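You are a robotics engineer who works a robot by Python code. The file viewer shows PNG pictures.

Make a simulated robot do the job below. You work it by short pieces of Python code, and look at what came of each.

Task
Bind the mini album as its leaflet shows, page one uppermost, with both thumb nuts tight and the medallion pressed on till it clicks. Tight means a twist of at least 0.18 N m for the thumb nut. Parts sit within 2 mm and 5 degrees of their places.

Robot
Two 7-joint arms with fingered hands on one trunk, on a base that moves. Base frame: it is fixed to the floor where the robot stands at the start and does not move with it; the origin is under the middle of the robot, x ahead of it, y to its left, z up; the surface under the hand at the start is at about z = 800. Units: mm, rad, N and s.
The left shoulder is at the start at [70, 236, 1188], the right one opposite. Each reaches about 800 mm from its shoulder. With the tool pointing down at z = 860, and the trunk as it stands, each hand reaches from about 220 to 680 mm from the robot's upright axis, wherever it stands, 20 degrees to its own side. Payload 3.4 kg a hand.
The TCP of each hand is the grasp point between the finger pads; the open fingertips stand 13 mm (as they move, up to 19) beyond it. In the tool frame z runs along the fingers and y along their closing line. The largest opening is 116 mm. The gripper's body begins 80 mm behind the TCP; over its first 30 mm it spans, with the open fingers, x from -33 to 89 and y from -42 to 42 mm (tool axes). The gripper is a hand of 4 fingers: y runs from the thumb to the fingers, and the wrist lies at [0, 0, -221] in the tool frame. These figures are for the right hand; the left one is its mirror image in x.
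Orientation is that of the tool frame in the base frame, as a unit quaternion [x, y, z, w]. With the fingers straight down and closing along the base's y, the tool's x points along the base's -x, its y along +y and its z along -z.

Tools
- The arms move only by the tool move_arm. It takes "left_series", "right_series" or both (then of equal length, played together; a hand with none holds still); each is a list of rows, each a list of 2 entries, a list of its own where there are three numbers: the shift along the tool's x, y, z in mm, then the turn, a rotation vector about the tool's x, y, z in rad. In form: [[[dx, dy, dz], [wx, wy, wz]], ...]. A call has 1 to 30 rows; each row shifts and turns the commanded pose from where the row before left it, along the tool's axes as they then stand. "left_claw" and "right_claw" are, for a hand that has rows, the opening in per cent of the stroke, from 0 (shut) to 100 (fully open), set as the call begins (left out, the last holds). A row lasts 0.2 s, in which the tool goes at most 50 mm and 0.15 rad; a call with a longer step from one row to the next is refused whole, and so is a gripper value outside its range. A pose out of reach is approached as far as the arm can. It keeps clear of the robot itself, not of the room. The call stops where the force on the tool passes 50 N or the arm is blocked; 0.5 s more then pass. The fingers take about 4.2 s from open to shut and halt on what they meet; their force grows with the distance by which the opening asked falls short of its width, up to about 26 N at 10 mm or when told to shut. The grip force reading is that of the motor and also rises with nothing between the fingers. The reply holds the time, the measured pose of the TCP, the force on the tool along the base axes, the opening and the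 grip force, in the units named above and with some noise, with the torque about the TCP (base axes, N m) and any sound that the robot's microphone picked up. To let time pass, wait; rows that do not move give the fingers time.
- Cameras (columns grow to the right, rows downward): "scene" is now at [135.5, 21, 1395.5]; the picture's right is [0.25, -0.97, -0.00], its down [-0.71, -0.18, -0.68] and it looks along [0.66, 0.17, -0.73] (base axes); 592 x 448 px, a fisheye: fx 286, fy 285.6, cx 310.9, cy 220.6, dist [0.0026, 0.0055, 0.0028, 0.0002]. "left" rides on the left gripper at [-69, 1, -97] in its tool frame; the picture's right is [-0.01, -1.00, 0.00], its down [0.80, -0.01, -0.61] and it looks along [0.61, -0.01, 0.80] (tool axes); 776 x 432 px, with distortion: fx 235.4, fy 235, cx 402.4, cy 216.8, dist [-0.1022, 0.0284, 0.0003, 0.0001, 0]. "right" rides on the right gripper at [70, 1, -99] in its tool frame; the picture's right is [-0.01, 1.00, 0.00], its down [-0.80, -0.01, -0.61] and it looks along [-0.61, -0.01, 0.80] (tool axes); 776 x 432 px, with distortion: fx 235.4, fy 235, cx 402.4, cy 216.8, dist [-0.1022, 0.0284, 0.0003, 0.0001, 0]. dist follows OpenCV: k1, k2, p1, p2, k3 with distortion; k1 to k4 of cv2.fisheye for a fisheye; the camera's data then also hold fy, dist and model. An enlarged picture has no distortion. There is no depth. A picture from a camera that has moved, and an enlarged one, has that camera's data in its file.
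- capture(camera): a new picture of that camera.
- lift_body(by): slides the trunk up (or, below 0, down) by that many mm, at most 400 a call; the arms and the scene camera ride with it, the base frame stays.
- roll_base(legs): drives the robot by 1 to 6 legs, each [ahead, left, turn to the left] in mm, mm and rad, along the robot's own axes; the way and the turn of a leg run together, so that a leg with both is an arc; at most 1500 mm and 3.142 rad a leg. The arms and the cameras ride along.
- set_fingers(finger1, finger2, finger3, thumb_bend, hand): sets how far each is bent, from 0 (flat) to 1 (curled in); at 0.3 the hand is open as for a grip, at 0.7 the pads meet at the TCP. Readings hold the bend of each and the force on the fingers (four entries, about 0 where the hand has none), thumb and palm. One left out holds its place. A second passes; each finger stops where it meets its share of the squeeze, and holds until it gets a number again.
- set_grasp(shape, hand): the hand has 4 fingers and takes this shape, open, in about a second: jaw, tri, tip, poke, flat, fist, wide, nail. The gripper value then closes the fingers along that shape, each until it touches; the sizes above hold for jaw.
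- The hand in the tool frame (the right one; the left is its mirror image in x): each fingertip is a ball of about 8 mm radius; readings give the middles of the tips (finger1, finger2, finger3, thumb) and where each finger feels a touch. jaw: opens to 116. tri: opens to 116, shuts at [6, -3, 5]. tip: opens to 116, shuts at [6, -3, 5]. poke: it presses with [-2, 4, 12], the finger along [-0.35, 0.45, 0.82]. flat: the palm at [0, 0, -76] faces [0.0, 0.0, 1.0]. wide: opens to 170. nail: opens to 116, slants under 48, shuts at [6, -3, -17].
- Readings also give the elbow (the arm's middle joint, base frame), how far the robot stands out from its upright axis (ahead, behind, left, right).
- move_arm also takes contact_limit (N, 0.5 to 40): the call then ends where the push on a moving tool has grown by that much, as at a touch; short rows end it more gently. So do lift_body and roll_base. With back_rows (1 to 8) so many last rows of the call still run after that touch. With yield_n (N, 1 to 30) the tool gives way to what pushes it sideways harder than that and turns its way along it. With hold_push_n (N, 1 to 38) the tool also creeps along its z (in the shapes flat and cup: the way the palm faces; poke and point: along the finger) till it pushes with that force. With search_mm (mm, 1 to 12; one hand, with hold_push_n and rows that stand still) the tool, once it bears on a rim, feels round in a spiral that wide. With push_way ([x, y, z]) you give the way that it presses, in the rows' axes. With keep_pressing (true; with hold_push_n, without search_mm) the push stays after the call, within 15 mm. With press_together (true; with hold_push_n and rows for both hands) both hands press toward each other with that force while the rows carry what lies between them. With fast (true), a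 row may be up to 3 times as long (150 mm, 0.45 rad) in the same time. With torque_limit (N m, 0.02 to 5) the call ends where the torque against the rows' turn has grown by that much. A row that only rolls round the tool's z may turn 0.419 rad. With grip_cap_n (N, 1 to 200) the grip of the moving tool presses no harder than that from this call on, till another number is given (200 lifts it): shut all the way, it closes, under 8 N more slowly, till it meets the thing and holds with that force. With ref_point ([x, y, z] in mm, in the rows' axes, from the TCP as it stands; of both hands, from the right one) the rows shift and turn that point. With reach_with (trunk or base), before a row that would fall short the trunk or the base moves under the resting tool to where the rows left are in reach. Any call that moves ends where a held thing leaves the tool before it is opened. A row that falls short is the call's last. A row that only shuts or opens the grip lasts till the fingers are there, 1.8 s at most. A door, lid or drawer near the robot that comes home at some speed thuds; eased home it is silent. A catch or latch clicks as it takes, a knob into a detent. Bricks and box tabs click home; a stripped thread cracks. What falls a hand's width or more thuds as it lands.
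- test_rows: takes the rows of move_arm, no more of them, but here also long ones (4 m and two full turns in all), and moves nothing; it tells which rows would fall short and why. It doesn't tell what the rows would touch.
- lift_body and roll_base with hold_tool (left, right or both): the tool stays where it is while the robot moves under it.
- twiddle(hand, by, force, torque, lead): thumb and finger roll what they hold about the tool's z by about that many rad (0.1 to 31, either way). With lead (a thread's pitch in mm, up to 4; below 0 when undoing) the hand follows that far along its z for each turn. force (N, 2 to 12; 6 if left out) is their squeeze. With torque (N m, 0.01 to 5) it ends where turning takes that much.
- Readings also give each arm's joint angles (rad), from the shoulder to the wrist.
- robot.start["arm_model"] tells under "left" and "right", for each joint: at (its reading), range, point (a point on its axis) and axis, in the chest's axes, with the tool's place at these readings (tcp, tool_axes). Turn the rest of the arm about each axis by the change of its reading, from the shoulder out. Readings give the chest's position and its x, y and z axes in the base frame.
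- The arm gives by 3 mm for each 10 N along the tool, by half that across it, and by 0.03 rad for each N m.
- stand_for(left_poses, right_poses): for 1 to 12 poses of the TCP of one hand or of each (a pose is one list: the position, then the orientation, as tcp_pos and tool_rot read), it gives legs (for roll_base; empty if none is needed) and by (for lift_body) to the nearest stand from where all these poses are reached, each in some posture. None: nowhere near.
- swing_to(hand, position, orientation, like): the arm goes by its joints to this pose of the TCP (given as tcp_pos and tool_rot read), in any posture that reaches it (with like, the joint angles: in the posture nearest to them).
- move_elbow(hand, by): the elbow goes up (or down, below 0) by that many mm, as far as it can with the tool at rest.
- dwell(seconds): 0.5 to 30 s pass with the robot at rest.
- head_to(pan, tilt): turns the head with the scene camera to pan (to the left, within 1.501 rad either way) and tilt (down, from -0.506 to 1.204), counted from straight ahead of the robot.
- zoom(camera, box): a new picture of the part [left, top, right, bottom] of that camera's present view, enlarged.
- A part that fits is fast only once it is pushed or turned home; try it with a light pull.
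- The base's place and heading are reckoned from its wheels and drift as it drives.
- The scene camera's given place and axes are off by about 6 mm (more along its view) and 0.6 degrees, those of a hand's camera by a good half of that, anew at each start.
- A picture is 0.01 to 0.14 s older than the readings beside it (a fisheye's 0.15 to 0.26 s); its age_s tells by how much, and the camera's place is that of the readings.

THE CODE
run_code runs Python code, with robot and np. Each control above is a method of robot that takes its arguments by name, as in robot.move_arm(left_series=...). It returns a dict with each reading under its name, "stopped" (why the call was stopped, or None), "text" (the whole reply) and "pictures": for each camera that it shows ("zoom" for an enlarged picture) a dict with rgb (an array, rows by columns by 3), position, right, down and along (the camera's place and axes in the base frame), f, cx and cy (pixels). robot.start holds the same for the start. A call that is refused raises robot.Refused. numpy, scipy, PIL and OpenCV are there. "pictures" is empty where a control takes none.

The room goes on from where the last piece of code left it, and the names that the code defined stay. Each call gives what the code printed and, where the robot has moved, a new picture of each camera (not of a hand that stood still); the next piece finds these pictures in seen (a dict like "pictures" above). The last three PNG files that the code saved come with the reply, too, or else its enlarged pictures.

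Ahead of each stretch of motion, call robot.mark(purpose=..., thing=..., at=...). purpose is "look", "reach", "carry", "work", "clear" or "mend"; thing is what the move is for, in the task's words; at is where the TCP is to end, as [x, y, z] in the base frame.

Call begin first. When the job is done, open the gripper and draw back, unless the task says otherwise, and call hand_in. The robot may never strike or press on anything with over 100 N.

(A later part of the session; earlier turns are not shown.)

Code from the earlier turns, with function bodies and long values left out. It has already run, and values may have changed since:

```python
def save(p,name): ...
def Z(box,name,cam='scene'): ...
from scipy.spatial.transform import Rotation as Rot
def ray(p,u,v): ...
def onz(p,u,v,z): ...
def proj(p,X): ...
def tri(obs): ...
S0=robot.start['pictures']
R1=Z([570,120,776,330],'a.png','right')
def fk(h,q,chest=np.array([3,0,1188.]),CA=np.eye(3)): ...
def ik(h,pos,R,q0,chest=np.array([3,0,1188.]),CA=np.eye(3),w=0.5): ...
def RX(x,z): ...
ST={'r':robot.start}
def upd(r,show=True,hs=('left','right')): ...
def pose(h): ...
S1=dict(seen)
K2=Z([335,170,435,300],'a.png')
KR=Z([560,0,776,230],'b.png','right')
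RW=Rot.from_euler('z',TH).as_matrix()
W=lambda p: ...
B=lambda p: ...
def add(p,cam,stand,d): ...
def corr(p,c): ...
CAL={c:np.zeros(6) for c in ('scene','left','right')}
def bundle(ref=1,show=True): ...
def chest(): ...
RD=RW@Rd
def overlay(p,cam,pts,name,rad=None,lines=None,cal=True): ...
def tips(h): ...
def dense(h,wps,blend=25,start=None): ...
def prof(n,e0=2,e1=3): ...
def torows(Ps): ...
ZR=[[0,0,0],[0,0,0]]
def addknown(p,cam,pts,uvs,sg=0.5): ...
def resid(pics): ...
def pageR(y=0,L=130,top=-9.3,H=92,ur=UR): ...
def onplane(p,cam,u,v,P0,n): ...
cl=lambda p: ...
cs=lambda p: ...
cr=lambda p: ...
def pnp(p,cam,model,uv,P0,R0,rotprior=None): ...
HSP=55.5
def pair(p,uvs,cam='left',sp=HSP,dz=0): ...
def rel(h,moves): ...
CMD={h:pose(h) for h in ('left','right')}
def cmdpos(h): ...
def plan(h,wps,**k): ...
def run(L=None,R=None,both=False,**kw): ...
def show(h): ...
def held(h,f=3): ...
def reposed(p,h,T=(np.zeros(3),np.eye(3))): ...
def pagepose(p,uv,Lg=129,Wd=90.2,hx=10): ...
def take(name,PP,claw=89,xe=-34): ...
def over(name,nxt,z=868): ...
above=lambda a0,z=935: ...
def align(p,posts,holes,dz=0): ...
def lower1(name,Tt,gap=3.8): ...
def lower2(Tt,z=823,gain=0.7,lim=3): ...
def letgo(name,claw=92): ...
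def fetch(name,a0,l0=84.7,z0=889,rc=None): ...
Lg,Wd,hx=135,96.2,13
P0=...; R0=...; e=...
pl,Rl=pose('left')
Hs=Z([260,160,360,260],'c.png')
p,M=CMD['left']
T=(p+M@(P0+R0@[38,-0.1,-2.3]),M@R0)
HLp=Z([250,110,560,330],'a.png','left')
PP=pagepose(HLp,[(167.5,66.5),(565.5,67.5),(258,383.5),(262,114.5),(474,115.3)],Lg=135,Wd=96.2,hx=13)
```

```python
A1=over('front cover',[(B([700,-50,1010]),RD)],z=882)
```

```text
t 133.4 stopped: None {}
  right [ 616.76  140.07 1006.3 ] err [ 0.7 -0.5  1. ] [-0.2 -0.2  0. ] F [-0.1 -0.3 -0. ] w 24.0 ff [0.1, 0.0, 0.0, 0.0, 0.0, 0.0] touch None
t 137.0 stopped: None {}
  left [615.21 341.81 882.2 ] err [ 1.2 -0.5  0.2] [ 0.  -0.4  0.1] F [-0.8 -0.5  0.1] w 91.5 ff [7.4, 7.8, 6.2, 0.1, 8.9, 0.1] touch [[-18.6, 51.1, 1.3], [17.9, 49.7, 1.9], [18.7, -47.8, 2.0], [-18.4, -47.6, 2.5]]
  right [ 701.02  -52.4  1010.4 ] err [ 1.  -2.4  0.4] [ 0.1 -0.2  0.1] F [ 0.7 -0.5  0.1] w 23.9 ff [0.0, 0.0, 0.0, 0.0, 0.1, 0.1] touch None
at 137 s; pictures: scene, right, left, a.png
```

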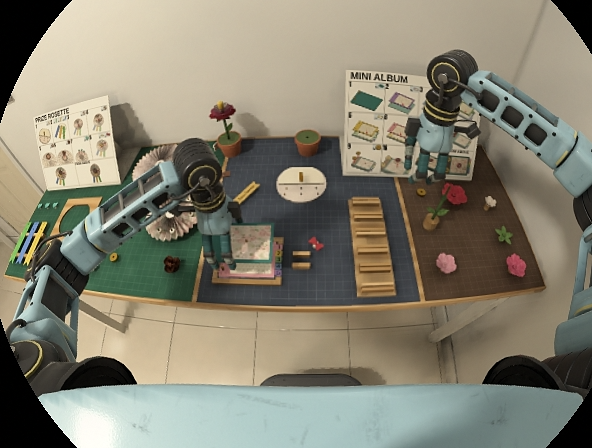

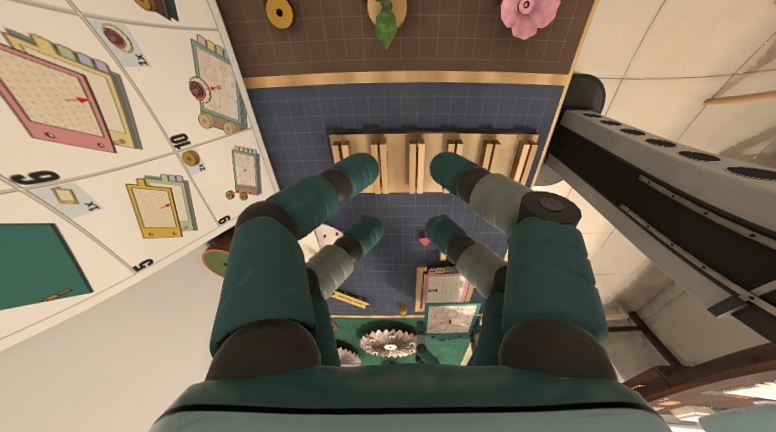

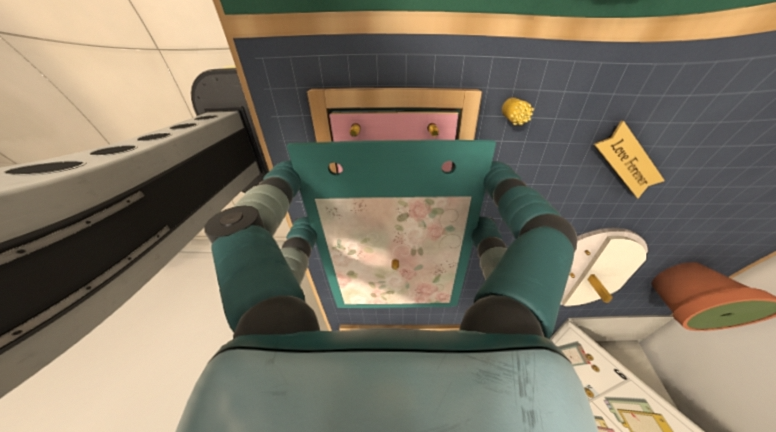

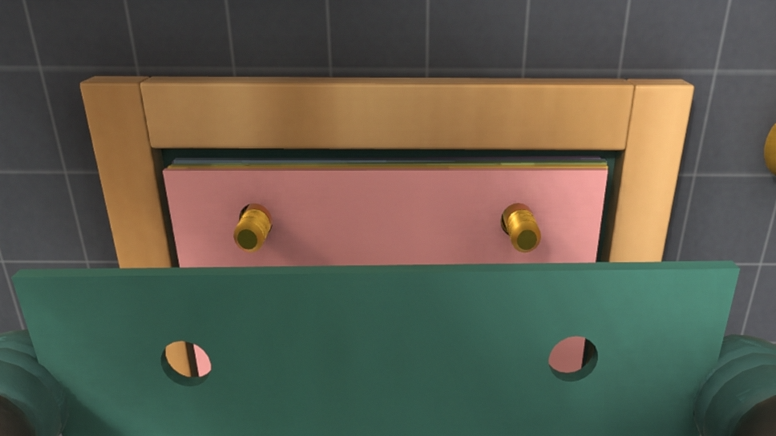

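```python
Tt=align(A1,[(246.5,239),(527.5,239.3)],[(186.5,363.5),(573.3,358.8)],dz=-0.8)
SN=Z([75,235,135,285],'b.png'); SS=Z([190,150,245,200],'c.png')
A3=lower1('front cover',Tt,gap=4.6)
```

```text
posts [584.46 367.76 826.75] [639.96 367.93 826.75] holes in tool [-24.62   1.39   1.14] shift [ -0.39   0.92 -54.11] turn -0.3983542306929269
t 138.8 stopped: None {}
  left [614.75 343.55 832.5 ] err [1.3 0.3 0. ] [-0.1 -0.6  0.2] F [ 0.6 -0.7 -0.2] w 91.4 ff [7.5, 7.7, 6.3, 0.0, 9.0, 0.0] touch [[-19.0, 51.0, 1.3], [17.7, 49.8, 1.5], [19.0, -48.4, 2.1], [-18.7, -47.4, 2.3]]
at 139 s; pictures: scene, left, b.png, c.png, a.png
```

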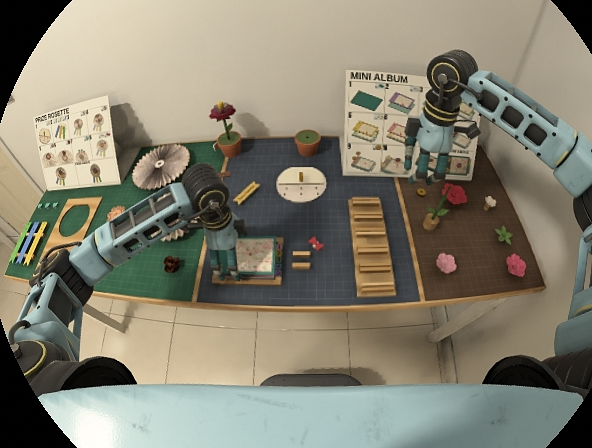

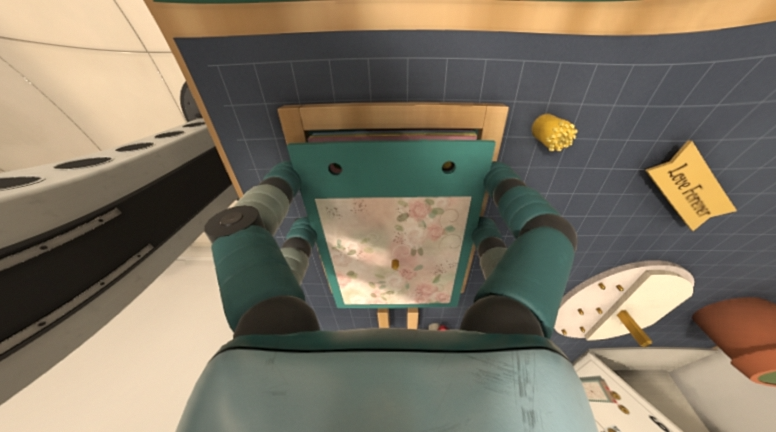

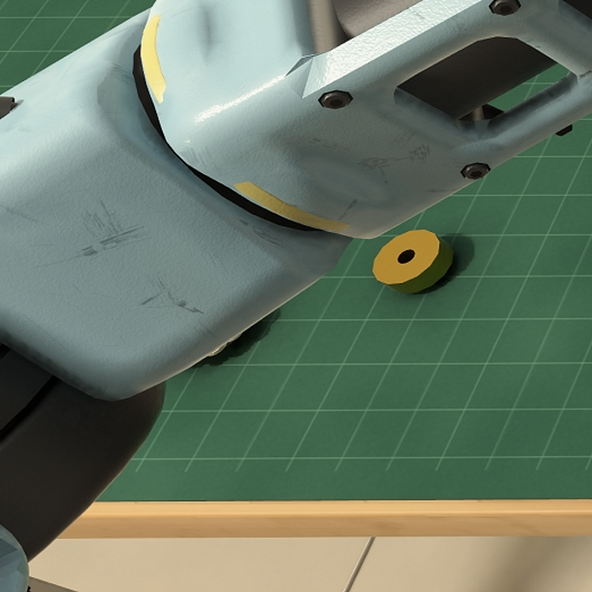

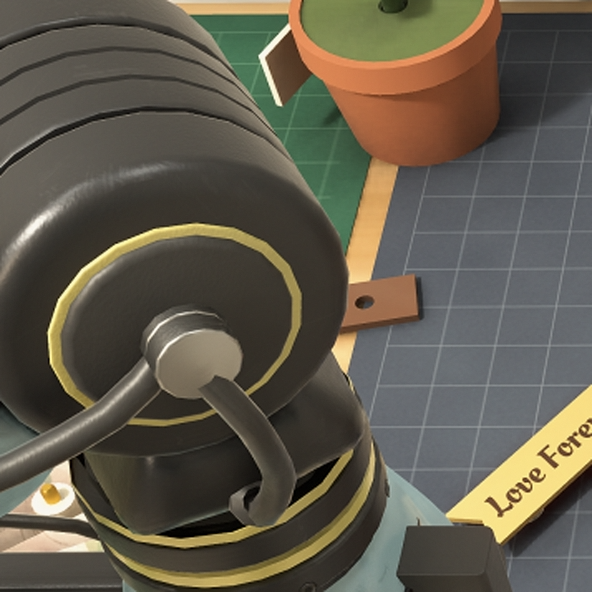

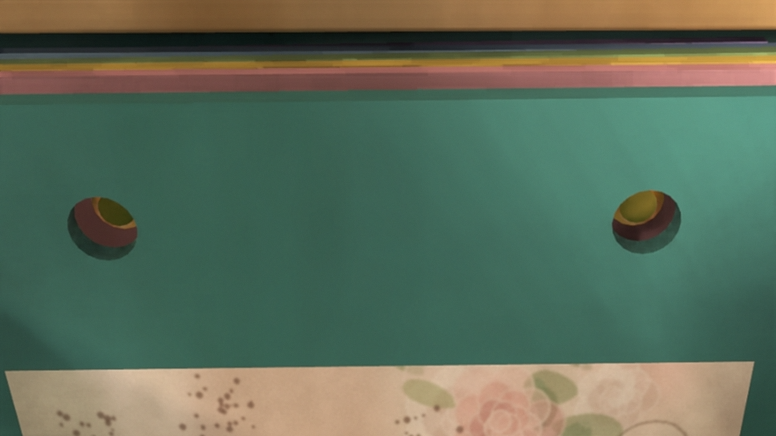

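```python
Tt=align(A3,[(117.5,208),(638,205.5)],[(103,228.5),(646.5,222)],dz=-0.8)
A4=lower2(Tt,z=822.5)
```

```text
posts [584.49 367.31 825.81] [639.99 367.4  825.81] holes in tool [-24.68   1.38   0.88] shift [ 0.02 -0.55 -5.8 ] turn -0.06463375615353814
t 140.4 stopped: None {}
  left [616.14 343.73 822.4 ] err [ 2.7  0.9 -0.1] [-0.1 -0.6  0.1] F [ 0.2 -0.6 -0.6] w 91.4 ff [7.5, 7.7, 6.3, 0.0, 8.9, 0.0] touch [[-18.9, 51.3, 1.3], [18.5, 50.1, 0.8], [19.2, -48.4, 1.5], [-18.9, -46.8, 2.1]]
at 140 s; pictures: scene, left, a.png
```

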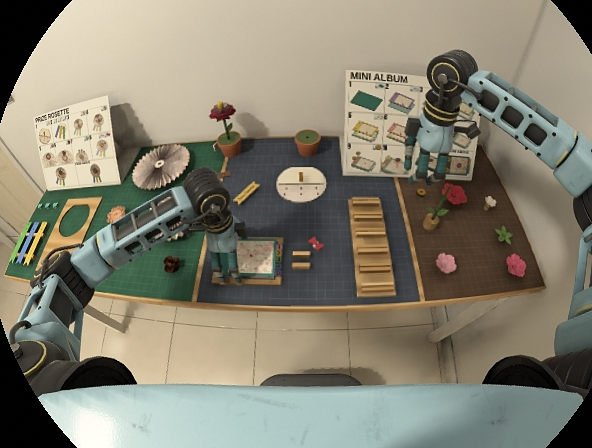

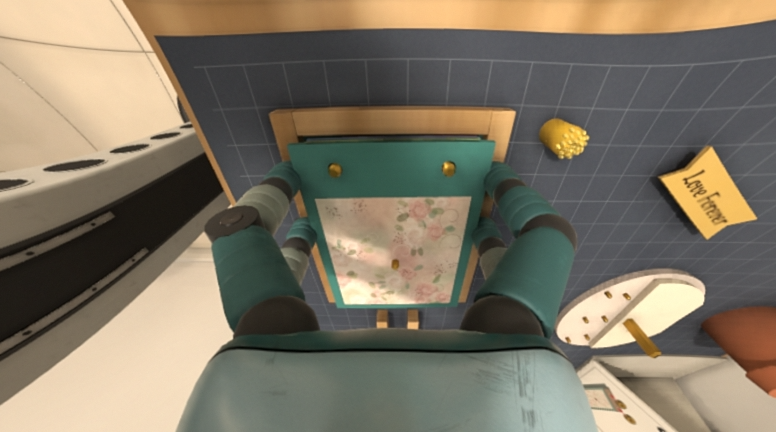

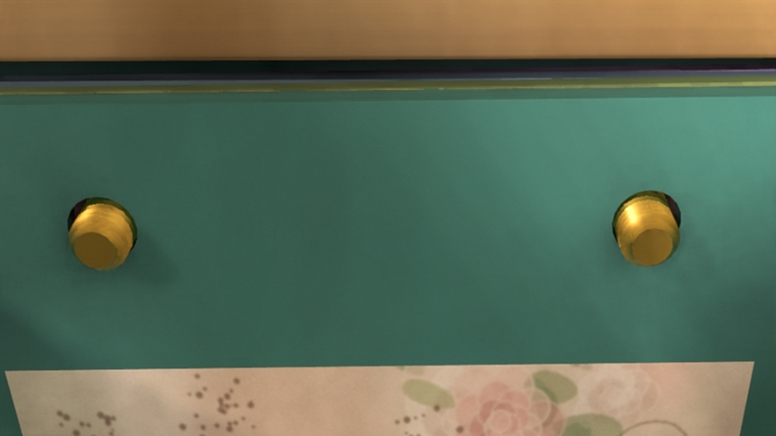

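```python
A5=letgo('front cover',100)
print('nut2',W(onz(cs(SN),406,257,808)),W(tri([(cs(SN),406,257),(cl(S1['left']),221,149)])[0]),np.linalg.norm(onz(cs(SN),378,257,808)-onz(cs(SN),435,257,808)))
print('nut1',W(onz(cs(K2),451,102,808)),W(tri([(cs(K2),451,102),(cr(KR),69.5,397)])[0]),np.linalg.norm(onz(cs(K2),430,102,808)-onz(cs(K2),472,102,808)))
print('strip hole',W(onz(cs(SS),364,302,801)),'end',W(onz(cs(SS),415,275,801)),W(onz(cs(SS),417,317,801)))
print('pot',W(onz(cs(SS),425,163,798)),'med',W(onz(cl(S1['left']),185,163,808)))
print('stem',W(onz(cs(K2),490,250,798)))
a=Z([395,150,485,240],'a.png'); c=Z([195,90,265,190],'c.png')
```

```text
t 141.5 stopped: None {}
  left [616.05 343.71 822.6 ] err [2.6 0.9 0.1] [-0.1 -0.5  0.1] F [ 0.  -0.  -0.1] w 115.6 ff [0.0, 0.0, 0.0, 0.1, 0.0, 0.0] touch None
nut2 [607.85 703.6  808.  ] [605.76 698.9  811.58] 24.687045401550854
nut1 [ 822.64 -151.78  808.  ] [ 820.74 -150.46  810.53] 27.064789873027422
strip hole [903.83 425.7  801.  ] end [917.91 408.95 801.  ] [895.82 404.53 801.  ]
pot [983.66 416.64 798.  ] med [583.01 774.   808.  ]
stem [ 713.56 -152.02  798.  ]
at 142 s; pictures: scene, left, b.png, a.png, c.png
```

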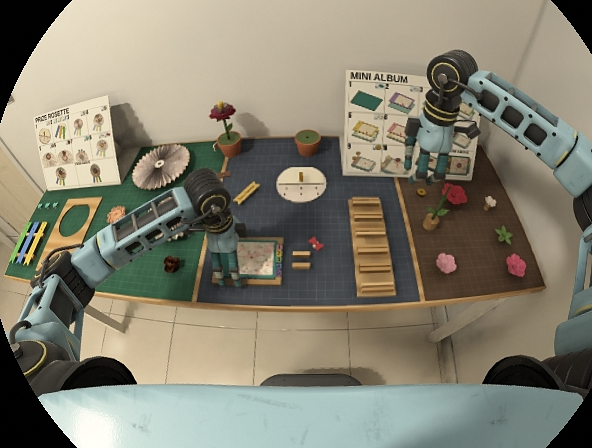

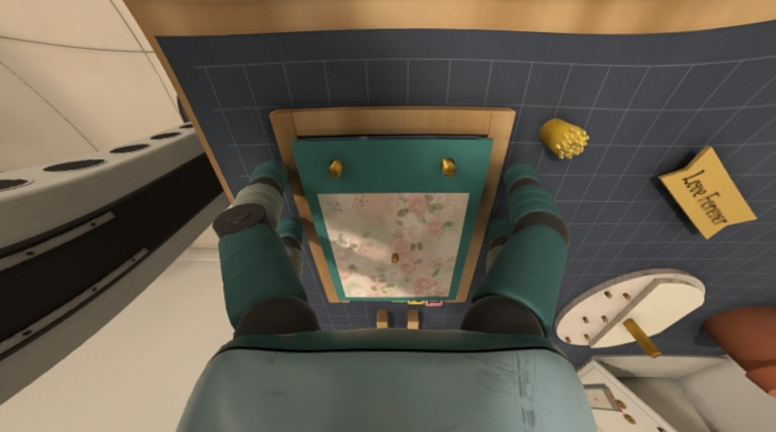

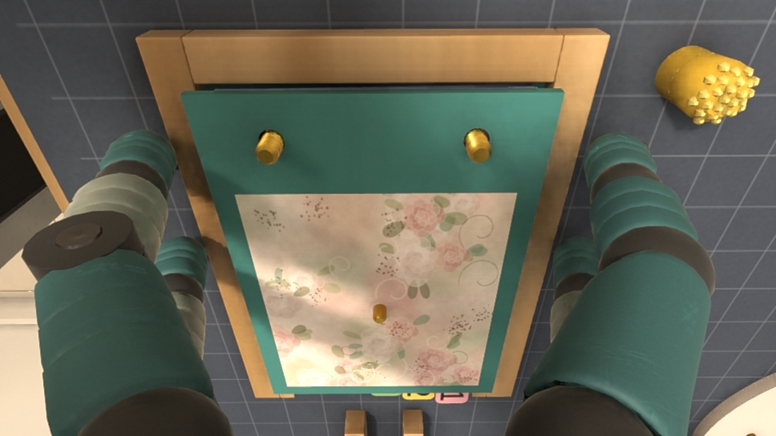

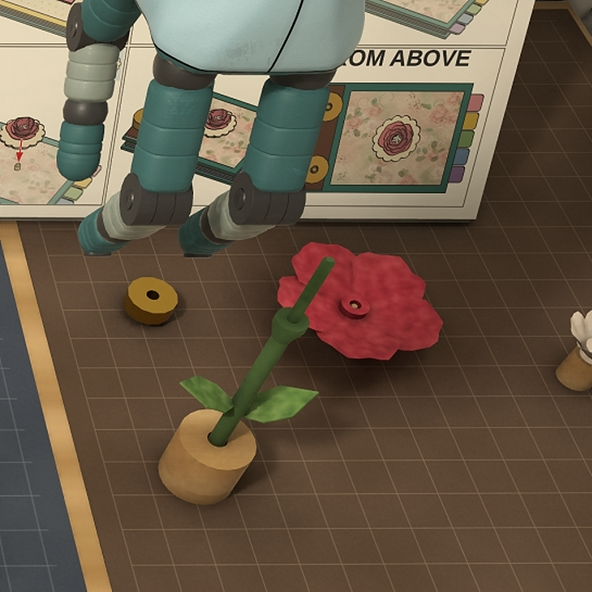

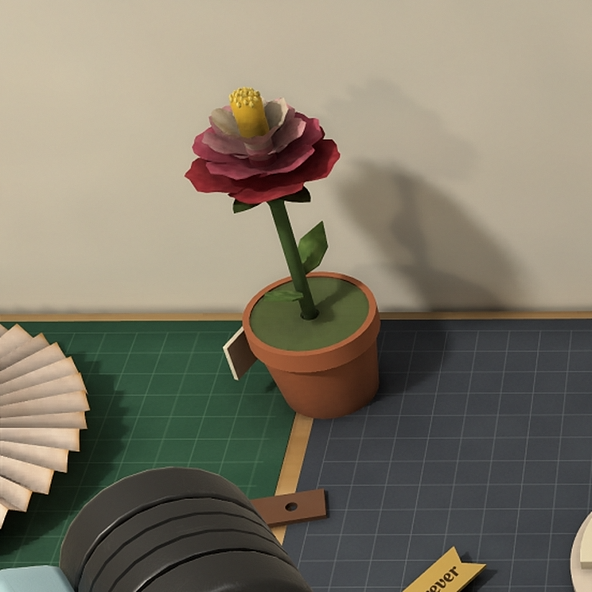

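```python
q=reposed(A5,'left',(B([613.4,342.8,822.5]),RD)); print('cover top z',pair(q,[(271.5,142),(477,140.5)])[0][2],pair(q,[(182,95),(565,91)],sp=96.2)[0][2],'tips',pair(q,[(266,157),(479.5,155)])[0][2])
pc=onz(cs(c),333,385,798); print('pot',W(pc))
def overpt(p,u,v,xy):
    o,d=ray(p,u,v); t=((xy[:2]-o[:2])@d[:2])/(d[:2]@d[:2]); return o+t*d
top=overpt(cs(c),246,92,pc); mid=overpt(cs(c),262,165,pc); print(W(top),W(mid),np.linalg.norm(onz(cs(c),185,175,mid[2])-onz(cs(c),340,155,mid[2])))
print('rosette edge',W(onz(cs(c),89,400,820)),W(onz(cs(c),0,526,820)))
sc=onz(cs(a),199,470,798); print('stem',W(sc),W(overpt(cs(a),329,259,sc)),'red',W(onz(cs(a),355,305,825)),W(onz(cs(a),278,295,830)),'nut',W(onz(cs(a),153,295,808)))
SS0=S0['scene']; print(W(onz(cs(c),291,507,801)),W(onz(cs(c),324,489,801)),W(onz(cs(c),326,514,801)))
print([W(onz(cr(R1),*uv,801)) for uv in ((356,368),(388,367))])
for a0 in (270,295):
    ch=B([a0,167,1188]); 
    for p,R in (([898,454,790],RD),([614,367,812],Rot.from_euler('z',90,degrees=True).as_matrix()@RD),([614,367,812],Rot.from_euler('z',-90,degrees=True).as_matrix()@RD),([614,367,880],Rot.from_euler('z',90,degrees=True).as_matrix()@RD),([606,700,810],RD)):
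        print(a0,p,ik('left',B(p),R,np.array(ST['r']['left_joint angles']),ch,RW))
```

```text
cover top z 817.841105460247 818.1508368988576 tips 824.2287288487558
pot [1012.56  419.81  798.  ]
[1012.9   418.87  989.58] [1011.84  421.77  949.04] 82.02239745414876
rosette edge [974.63 554.08 820.  ] [871.   576.34 820.  ]
stem [ 717.15 -152.06  798.  ] [ 717.35 -151.8   950.29] red [ 801.1  -244.69  825.  ] [ 803.89 -203.88  830.  ] nut [ 823.89 -151.75  808.  ]
[903.26 425.63 801.  ] [917.77 408.94 801.  ] [897.42 404.41 801.  ]
[array([906.42, 434.51, 801.  ]), array([895.48, 478.47, 801.  ])]
270 [898, 454, 790] (array([ 1.23,  0.19, -1.3 ,  0.2 , -1.84,  1.27,  0.01]), np.float64(9.11325638762223), np.float64(0.16839969235601202))
270 [614, 367, 812] (array([ 0.57,  0.99, -1.04,  2.18, -2.17,  1.56,  2.62]), np.float64(0.018050671662411026), np.float64(0.33772335378069496))
270 [614, 367, 812] (array([ 1.03,  1.06, -1.54,  2.18, -2.04,  1.37, -0.41]), np.float64(0.005264486421642305), np.float64(0.33770780282188095))
270 [614, 367, 880] (array([ 0.92,  1.08, -1.21,  2.29, -1.93,  1.59,  2.71]), np.float64(0.026962578956036216), np.float64(0.22822911350517527))
270 [606, 700, 810] (array([ 0.72,  1.65, -1.27,  1.67, -1.56,  1.02,  0.02]), np.float64(0.0027677714587341956), np.float64(0.8454195764556285))
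295 [898, 454, 790] (array([ 1.18,  0.41, -1.35,  0.62, -1.83,  1.32,  0.2 ]), np.float64(0.010550647411741054), np.float64(0.5817078824078279))
295 [614, 367, 812] (array([ 0.46,  1.01, -0.97,  2.26, -2.22,  1.58,  2.64]), np.float64(0.023286091560129726), np.float64(0.24992665324230057))
295 [614, 367, 812] (array([ 1.  ,  1.1 , -1.55,  2.26, -2.09,  1.37, -0.36]), np.float64(0.011256367904870994), np.float64(0.2499180369882934))
295 [614, 367, 880] (array([ 0.81,  1.12, -1.14,  2.38, -1.97,  1.61,  2.75]), np.float64(0.0405199286486869), np.float64(0.13481756531358435))
295 [606, 700, 810] (array([ 0.74,  1.73, -1.34,  1.74, -1.55,  0.96,  0.02]), np.float64(0.003028764863150861), np.float64(0.7685988591295896))
at 142 s; pictures: none, as the robot has not moved
```

```python
A6=Z([280,110,400,190],'a.png','left'); A7=Z([390,110,510,190],'b.png','left'); c2=Z([235,232,295,292],'c.png')
```

```text
at 142 s; pictures: a.png, b.png, c.png
```

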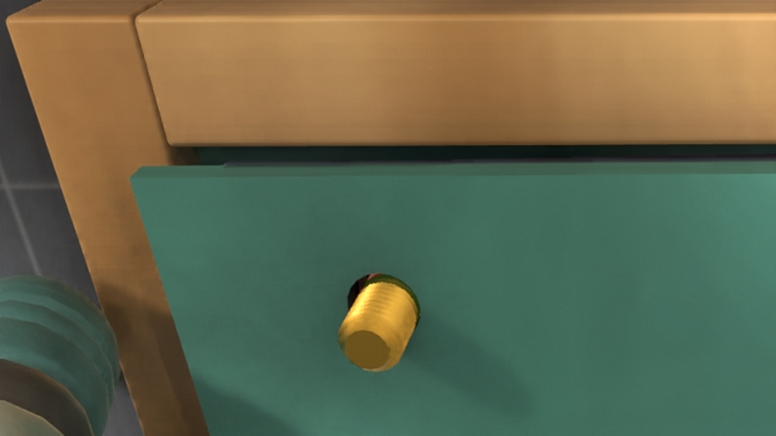

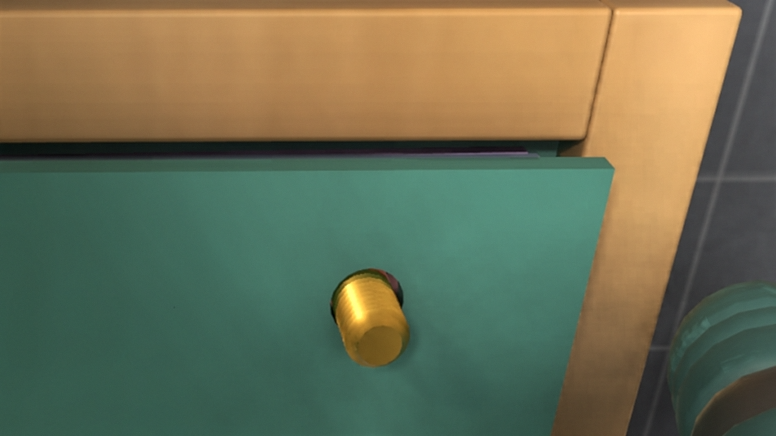

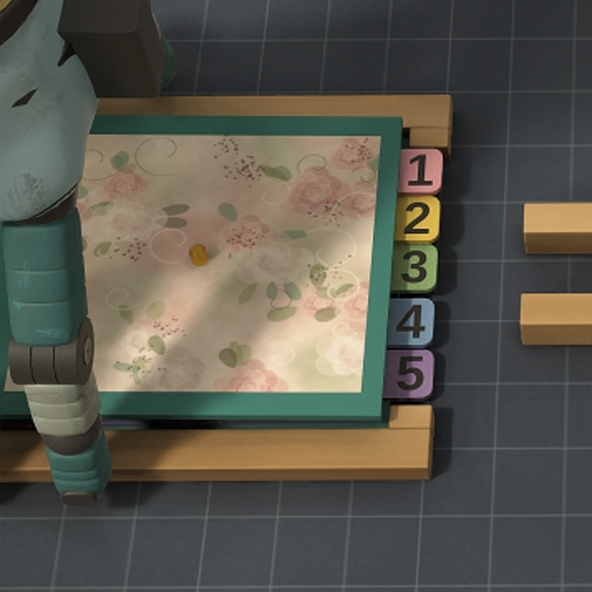

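```python
def pair2(p1,uv1,p2,uv2,sp,T):
    (o,d1),(o,d2)=ray(cl(reposed(p1,'left',T)),*uv1),ray(cl(reposed(p2,'left',T)),*uv2); d1=d1/-d1[2]; d2=d2/-d2[2]; h=sp/np.linalg.norm(d1-d2); return W(o+d1*h),W(o+d2*h)
T=(B([613.4,342.8,822.5]),RD)
print('holes',pair2(A6,(384,308),A7,(367,302),HSP,T),'tips',pair2(A6,(367,351),A7,(381,345),HSP,T),'corners',pair2(A6,(130,178),A7,(614,168),96.2,T),'rail',pair2(A6,(6,20),A7,(742,12),121.5,T))
q=reposed(A5,'left',T)
for n,uv in (('p5',[(215.5,89),(540,86)]),('p4',[(219.5,88),(545,88)]),('p3',[(214.5,92),(543.5,87.5)]),('p2',[(208.5,92.5),(545,94)]),('p1',[(208,97),(548,96)])): print(n,pair(q,uv,sp=90.2)[0][2])
```

```text
holes (array([584.13, 367.1 , 817.57]), array([639.63, 367.93, 817.57])) tips (array([584.23, 366.49, 825.53]), array([639.73, 367.33, 825.53])) corners (array([563.64, 380.01, 818.6 ]), array([659.84, 381.3 , 818.6 ])) rail (array([551.02, 390.71, 807.44]), array([672.51, 391.88, 807.44]))
p5 805.6729799667969
p4 806.1063053028777
p3 807.7123797736176
p2 810.8708932809473
p1 812.5983069291477
at 142 s; pictures: none, as the robot has not moved
```

```python
p,M=CMD['left']; Rs=Rot.from_euler('z',11,degrees=True).as_matrix()@RD
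robot.mark(purpose='reach',thing='spine strip',at=B([898,453,795]).tolist())
r=run(plan('left',[(p+[0,0,50],M),(B([780,453,900]),Rs)],blend=30),None)
r=upd(robot.set_grasp(shape='nail',hand='left'),False); print(r['left_fingertips'],r['left_width'],r['left_bend'])
SS=Z([190,130,260,200],'a.png')
```

```text
t 143.8 stopped: None {}
  left [782.21 451.4  900.4 ] err [ 2.2 -1.6  0.4] [-0.  -0.3  0.1] F [ 0.3 -0.5 -0.2] w 115.1 ff [0.1, 0.1, 0.0, 0.0, 0.1, 0.0] touch None
[[-18.9, 65.3, 5.0], [19.4, 66.5, 5.1], [18.5, -66.0, 4.7], [-19.5, -66.1, 3.4]] 115.1 [0.3, 0.3, 0.3, 0.31]
at 145 s; pictures: scene, left, a.png
```

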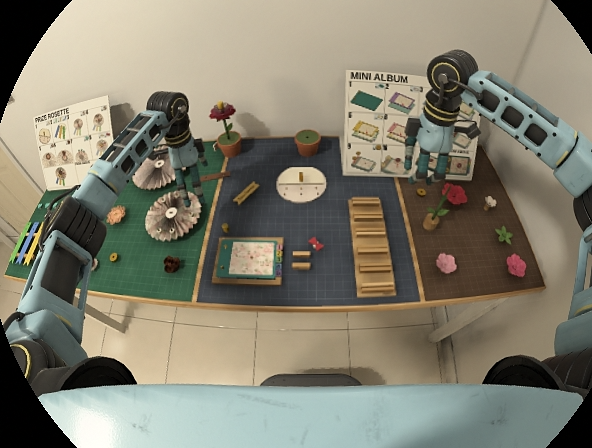

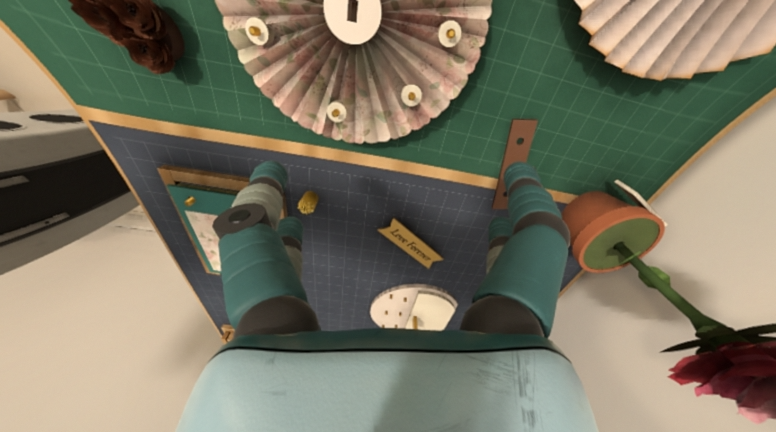

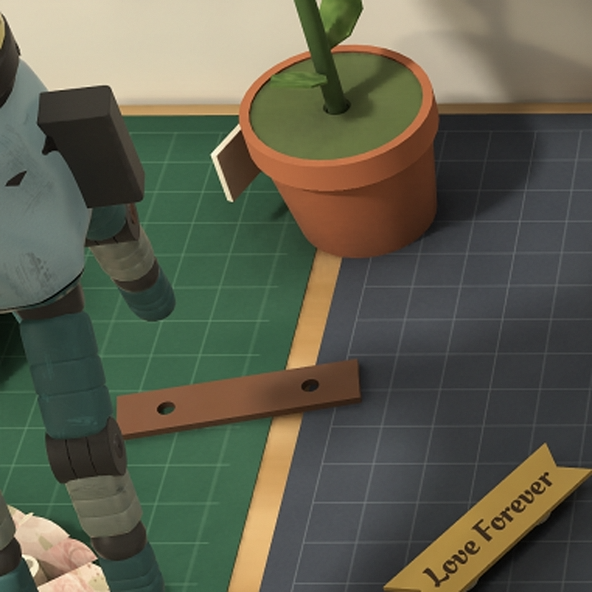

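```python
h1,h2=onz(cs(SS),166,408,800.5),onz(cs(SS),310,385.5,800.5); print(W(h1),W(h2),np.linalg.norm(h1-h2),np.degrees(np.arctan2(*(-W(h1-h2)*[1,-1,1])[:2])))
print([W(onz(cs(SS),*uv,800.5)) for uv in ((117,397),(358,359),(360,396))])
r=run(plan('left',[(B([780,448,860]),Rs)],n=12),None,left_claw=29)
print(r['left_fingertips'],r['left_width'],r['left_bend'])
```

```text
[892.13 480.68 800.5 ] [904.03 425.74 800.5 ] 56.20861584071971 12.22105024399395
[array([898.38, 501.56, 800.5 ]), array([918.78, 409.01, 800.5 ]), array([898.  , 404.76, 800.5 ])]
t 147.6 stopped: None {}
  left [782.77 448.15 860.1 ] err [2.8 0.1 0.1] [-0.  -0.3  0.3] F [-0.6 -0.6  0.4] w 32.6 ff [0.0, 0.1, 0.1, 0.0, 0.0, 0.1] touch None
[[-19.2, 24.2, -16.6], [19.1, 25.1, -17.0], [19.5, -25.6, -16.8], [-18.9, -25.1, -17.1]] 32.6 [0.62, 0.62, 0.62, 0.48]
at 148 s; pictures: scene, left
```

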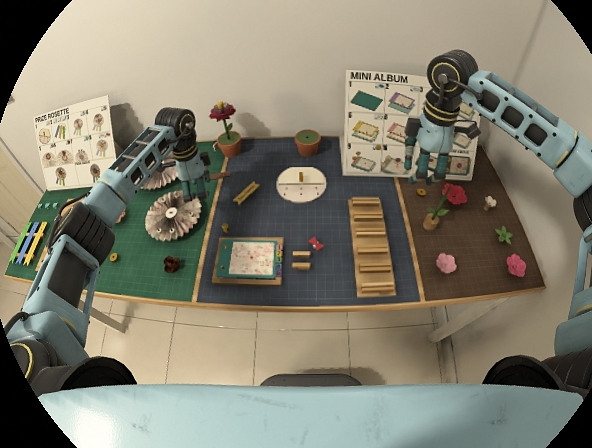

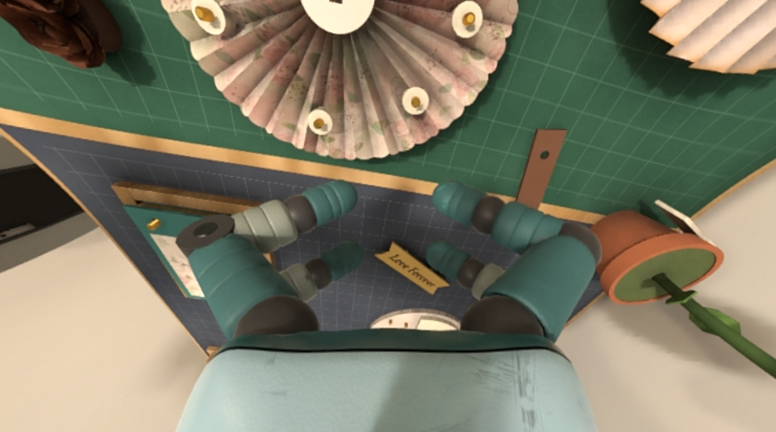

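```python
def roll(legs,**k):
    r=robot.roll_base(legs=legs,**k); ST['r']=r; print(r['stopped'],r['robot x, y, heading'],r['time_s'])
    r=robot.dwell(seconds=0.7); ST['r']=r
    for h in CMD:
        CMD[h]=pose(h); c=cmdpos(h); print(h,W(CMD[h][0]),W(c)); CMD[h]=((c+CMD[h][0])/2,CMD[h][1])
roll([[108,0,0]])
SL=Z([300,110,500,280],'a.png','left'); SS=Z([170,150,260,240],'b.png')
```

```text
None [323.7, 105.9, -0.207] 149.6
left [889.58 448.34 860.6 ] [888.75 448.91 860.63]
right [ 806.02  -51.86 1010.  ] [ 807.36  -52.61 1009.72]
at 150 s; pictures: scene, right, left, a.png, b.png
```

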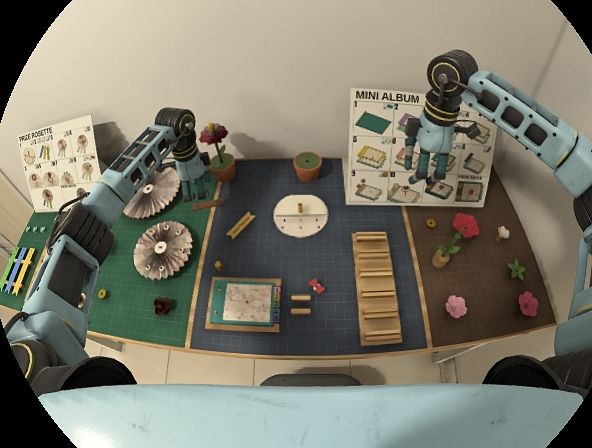

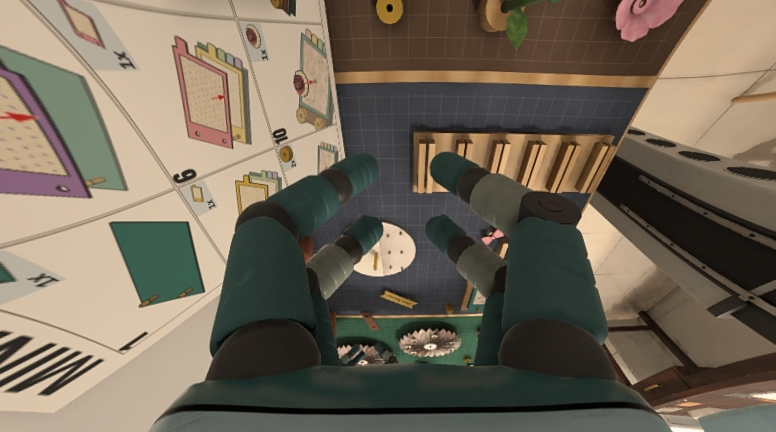

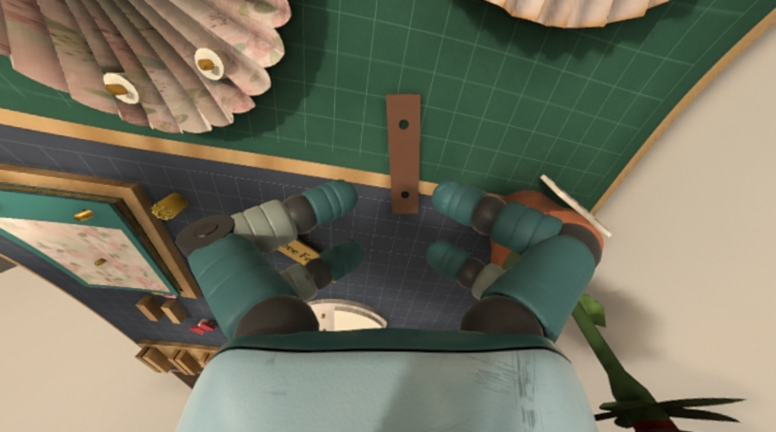

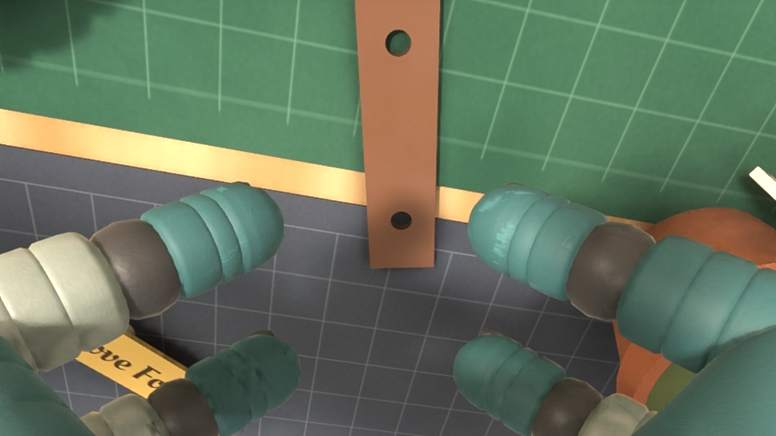

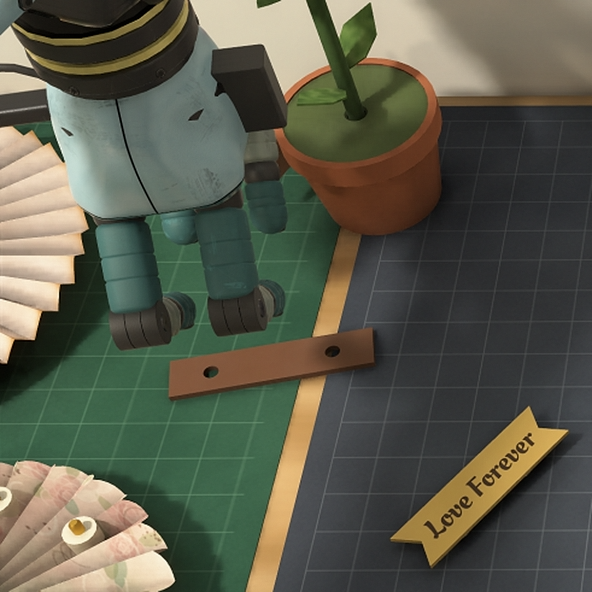

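```python
def cam(p,h='left'): return corr(reposed(p,h,(CMD[h][0],pose(h)[1])),CAL[h])
h1,h2=onz(cam(SL),398.5,43,801),onz(cam(SL),401.5,220,801); print(W(h1),W(h2),np.linalg.norm(h1-h2),np.linalg.norm(onz(cam(SL),370.5,268,801)-onz(cam(SL),433.5,267,801)))
print(W(onz(cs(SS),211,372,801)),W(onz(cs(SS),332.5,351.5,801)))
Rs=RX(h2-h1,[0,0,-1]); gs=(h1+h2)/2; gs[2]=795
print(W(gs),np.degrees(Rot.from_matrix(CMD['left'][1].T@Rs).as_rotvec()))
print(robot.test_rows(left_series=plan('left',[(gs-[0,0,8],Rs)],step=15))['text'])
print('pot',W(onz(cam(SL),620,350,798)),W(onz(cs(SS),370,233,798)))
```

```text
[888.23 478.91 801.  ] [900.32 424.38 801.  ] 55.84985403478011 21.91675170349848
[889.94 480.54 801.  ] [901.89 425.65 801.  ]
[894.27 451.65 795.  ] [-0.    0.32 -1.65]
every row is in reach
left fingertips at the last pose, as now bent (base frame): [[942.0, 283.0, 804.0], [942.0, 245.0, 804.0], [992.0, 246.0, 804.0], [991.0, 284.0, 804.0]]
pot [997.78 380.6  798.  ] [981.46 423.01 798.  ]
at 150 s; pictures: scene
```

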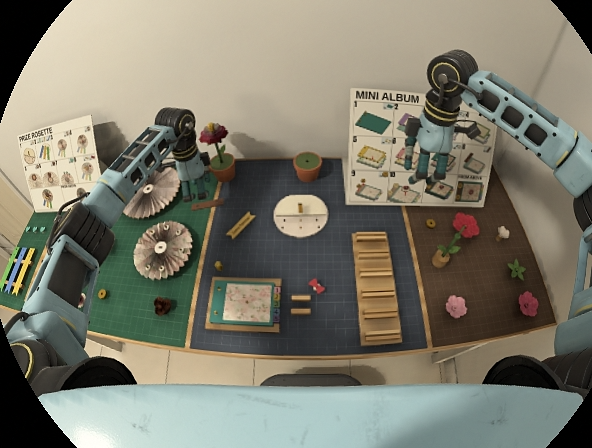

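```python
robot.mark(purpose='reach',thing='spine strip',at=(gs-[0,0,6]).tolist())
r=run(plan('left',[(gs+[0,0,25],Rs),(gs,Rs)],step=15,blend=12),None)
SL=Z([300,110,500,300],'a.png','left')
```

```text
t 152.6 stopped: None {}
  left [894.47 452.4  794.7 ] err [ 0.2  0.8 -0.3] [ 0.  -0.2  0.4] F [ 0.5 -0.7  0.7] w 32.6 ff [0.1, 0.0, 0.0, 0.0, 0.0, 0.1] touch None
at 153 s; pictures: scene, left, a.png
```

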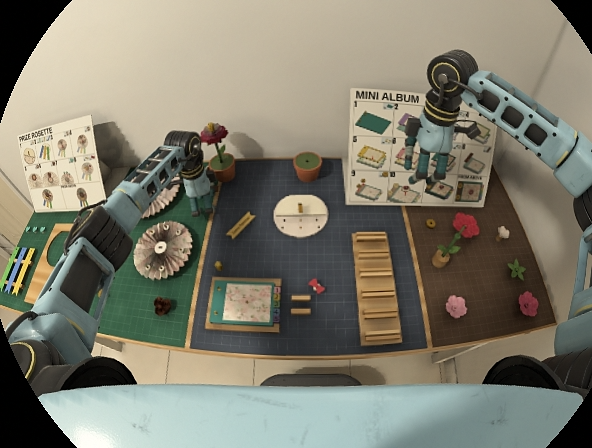

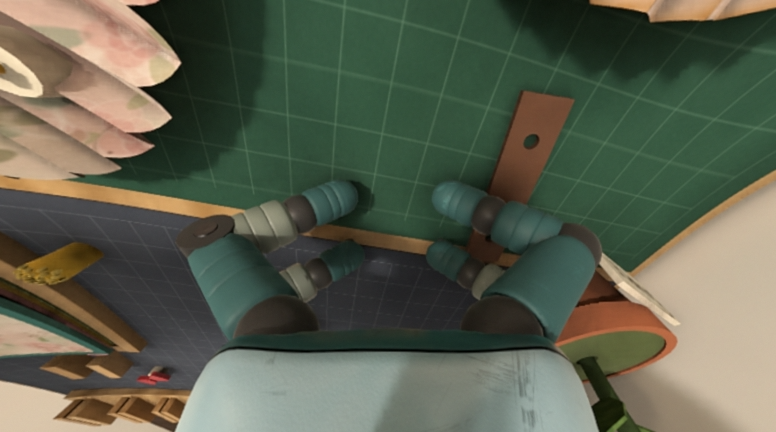

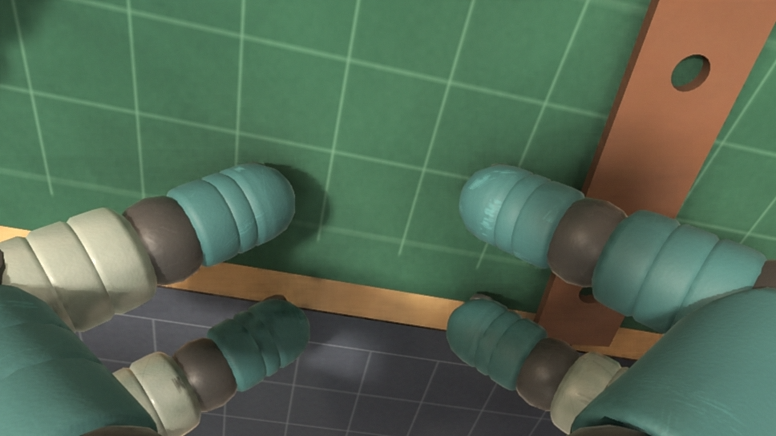

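```python
print(ST['r']['text'])
SL=Z([440,70,700,330],'a.png','left'); SS2=Z([170,150,260,240],'b.png'); c=Z([300,270,470,380],'c.png','right')
print(W(SL['position']),SL['age_s'])
p=seen['left']; print([W(onz(cam(p),*uv,801)) for uv in ((531,141),(488,238),(523,91),(574,98))])
```

```text
time_s: 152.6
left_tcp_pos: [966.7, 265.0, 794.7]
left_tool_rot: [0.711, -0.703, -0.001, -0.001]
left_force: [0.3, -0.8, 0.7]
left_torque: [0.02, -0.03, 0.0]
left_width: 32.6
left_finger_force: 0.0
left_shape: nail
left_bend: [0.62, 0.62, 0.62, 0.48]
left_finger forces: [0.1, 0.0, 0.0, 0.0, 0.0, 0.1]
left_fingertips: [[-19.2, 24.2, -16.6], [19.1, 25.1, -17.0], [19.5, -25.6, -16.8], [-18.9, -25.1, -17.1]]
left_joint angles: [1.075, 0.445, -1.086, 0.759, -2.059, 1.414, 0.456]
left_elbow: [686.5, 371.3, 1075.6]
right_tcp_pos: [781.3, -212.4, 1009.1]
right_tool_rot: [-0.632, 0.775, 0.001, 0.002]
right_force: [-0.6, -0.6, 1.3]
right_torque: [0.03, 0.0, -0.02]
right_width: 23.9
right_finger_force: 0.0
right_shape: jaw
right_bend: [0.62, 0.62, 0.62, 0.61]
right_finger forces: [0.0, 0.0, 0.0, 0.0, 0.0, 0.1]
right_fingertips: [[18.4, 20.1, 4.5], [-19.2, 18.9, 4.0], [-18.7, -20.0, 4.2], [19.3, -20.3, 4.2]]
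right_joint angles: [1.648, 0.815, -1.539, 1.604, -1.517, 1.651, 0.796]
right_elbow: [509.9, -356.2, 1207.5]
left joints allow a turn about the tool's z of: [3.491, -2.618]
trunk travel left (down, up): [-695.0, 245.0]
robot x, y, heading: [323.7, 105.9, -0.207]
stands out: [681.0, 263.0, 400.0, 482.0]
chest position: [324.2, 104.5, 1189.2]
chest axes: [[0.9799, -0.1996, -0.0035], [0.1996, 0.9799, 0.0001], [0.0034, -0.0008, 1.0]]
head pan, tilt: [0.0, 0.948]
[878.83 518.2  891.3 ] 0.023
[array([943.37, 505.08, 801.  ]), array([948.61, 448.58, 801.  ]), array([930.12, 522.36, 801.  ]), array([951.73, 525.49, 801.  ])]
at 153 s; pictures: a.png, b.png, c.png
```

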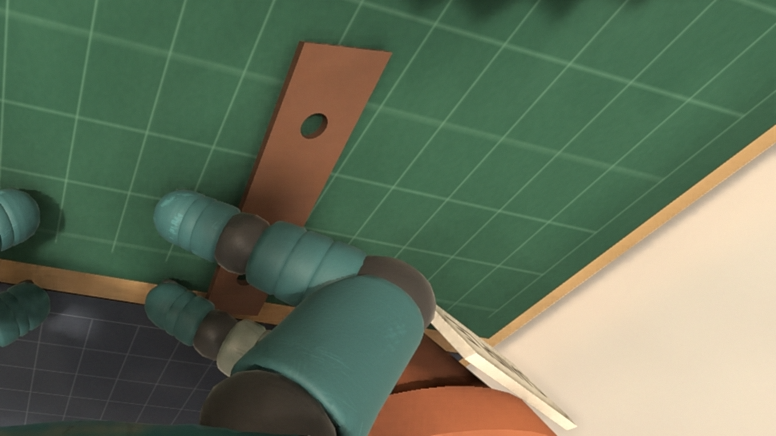

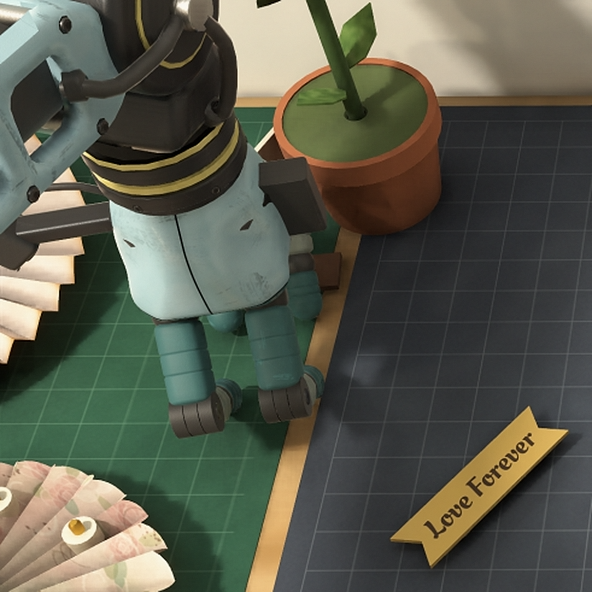

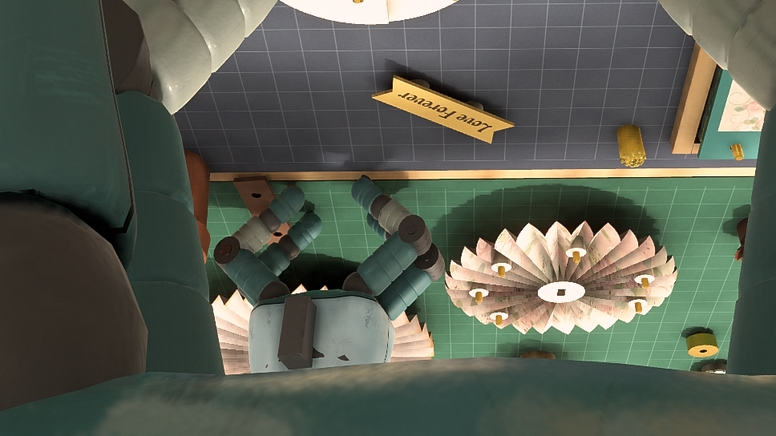

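```python
X,e=tri([(cs(SS),257,154),(cam(SL),436,309)]); print('label near top',W(X),e,'far top',W(onz(cam(SL),575,428,X[2])))
h1,h2=onz(cam(SL),314,125.5,801),onz(cam(SL),244,279,801); print(W(h1),W(h2),np.linalg.norm(h1-h2))
E=[onz(cam(SL),*uv,801) for uv in ((304,41.5),(392,52.5),(214,311),(264,316.5))]; print([W(x) for x in E])
print('rosette',[W(onz(cs(SS),*uv,818)) for uv in ((86,235),(70,285),(45,320),(10,358))])
print('rim',[W(onz(cam(SL),*uv,856)) for uv in ((385,400),(430,386),(480,393),(530,418))])
# mid joints of own fingers
pl,Rl=CMD['left']
X,e=tri([(cs(SS2),307,403),(corr(c,CAL['right']),412,229)]); print('near mid joint',Rl.T@(X-pl),e)
o,d=ray(corr(c,CAL['right']),226,250); P0=pl+Rl@[30,0,0]; X=o+d*((P0-o)@Rl[:,0])/(d@Rl[:,0]); print('far mid joint',Rl.T@(X-pl))
print('pot centre',W(onz(cs(SS),356,113,850)))
```

```text
label near top [995.84 470.74 830.84] [6.1, 6.1] far top [1086.88  427.94  830.84]
[943.68 504.95 801.  ] [949.64 448.74 801.  ] 56.518831341467475
[array([930.26, 522.54, 801.  ]), array([952.42, 525.06, 801.  ]), array([945.5, 430.5, 801. ]), array([966.27, 431.8 , 801.  ])]
rosette [array([962.41, 553.01, 818.  ]), array([929.93, 551.43, 818.  ]), array([908.16, 556.86, 818.  ]), array([885.36, 566.19, 818.  ])]
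rim [array([957.72, 464.69, 856.  ]), array([963.42, 471.52, 856.  ]), array([976.04, 471.54, 856.  ]), array([996.26, 465.14, 856.  ])]
near mid joint [ 26.08  61.47 -48.4 ] [1.1, 1.1]
far mid joint [ 30.   -60.69 -50.81]
pot centre [1012.39  421.69  850.  ]
at 153 s; pictures: none, as the robot has not moved
```

```python
PL=Z([540,230,700,400],'a.png','left'); PS=Z([200,145,245,190],'b.png')
for uv in ((257,154),(272,197),(277,130)):
    for uv2 in ((436,309),(575,428),(480,350)):
        X,e=tri([(cs(SS),*uv),(cam(SL),*uv2)]); print(uv,uv2,W(X),e)
print('S0',W(onz(cs(S0['scene']),309,141,820)))
```

```text
(257, 154) (436, 309) [995.84 470.74 830.84] [6.1, 6.1]
(257, 154) (575, 428) [988.9  468.28 855.76] [8.5, 8.5]
(257, 154) (480, 350) [994.16 469.21 840.29] [0.2, 0.2]
(272, 197) (436, 309) [989.28 468.17 822.59] [4.8, 4.8]
(272, 197) (575, 428) [977.01 466.44 850.86] [18.6, 18.6]
(272, 197) (480, 350) [985.25 466.91 833.84] [10.4, 10.4]
(277, 130) (436, 309) [1012.21  464.76  825.33] [10.6, 10.6]
(277, 130) (575, 428) [1006.05  461.93  852.26] [6.0, 6.0]
(277, 130) (480, 350) [1011.11  463.01  835.35] [3.9, 3.9]
S0 [992.8  471.72 820.  ]
at 153 s; pictures: a.png, b.png
```

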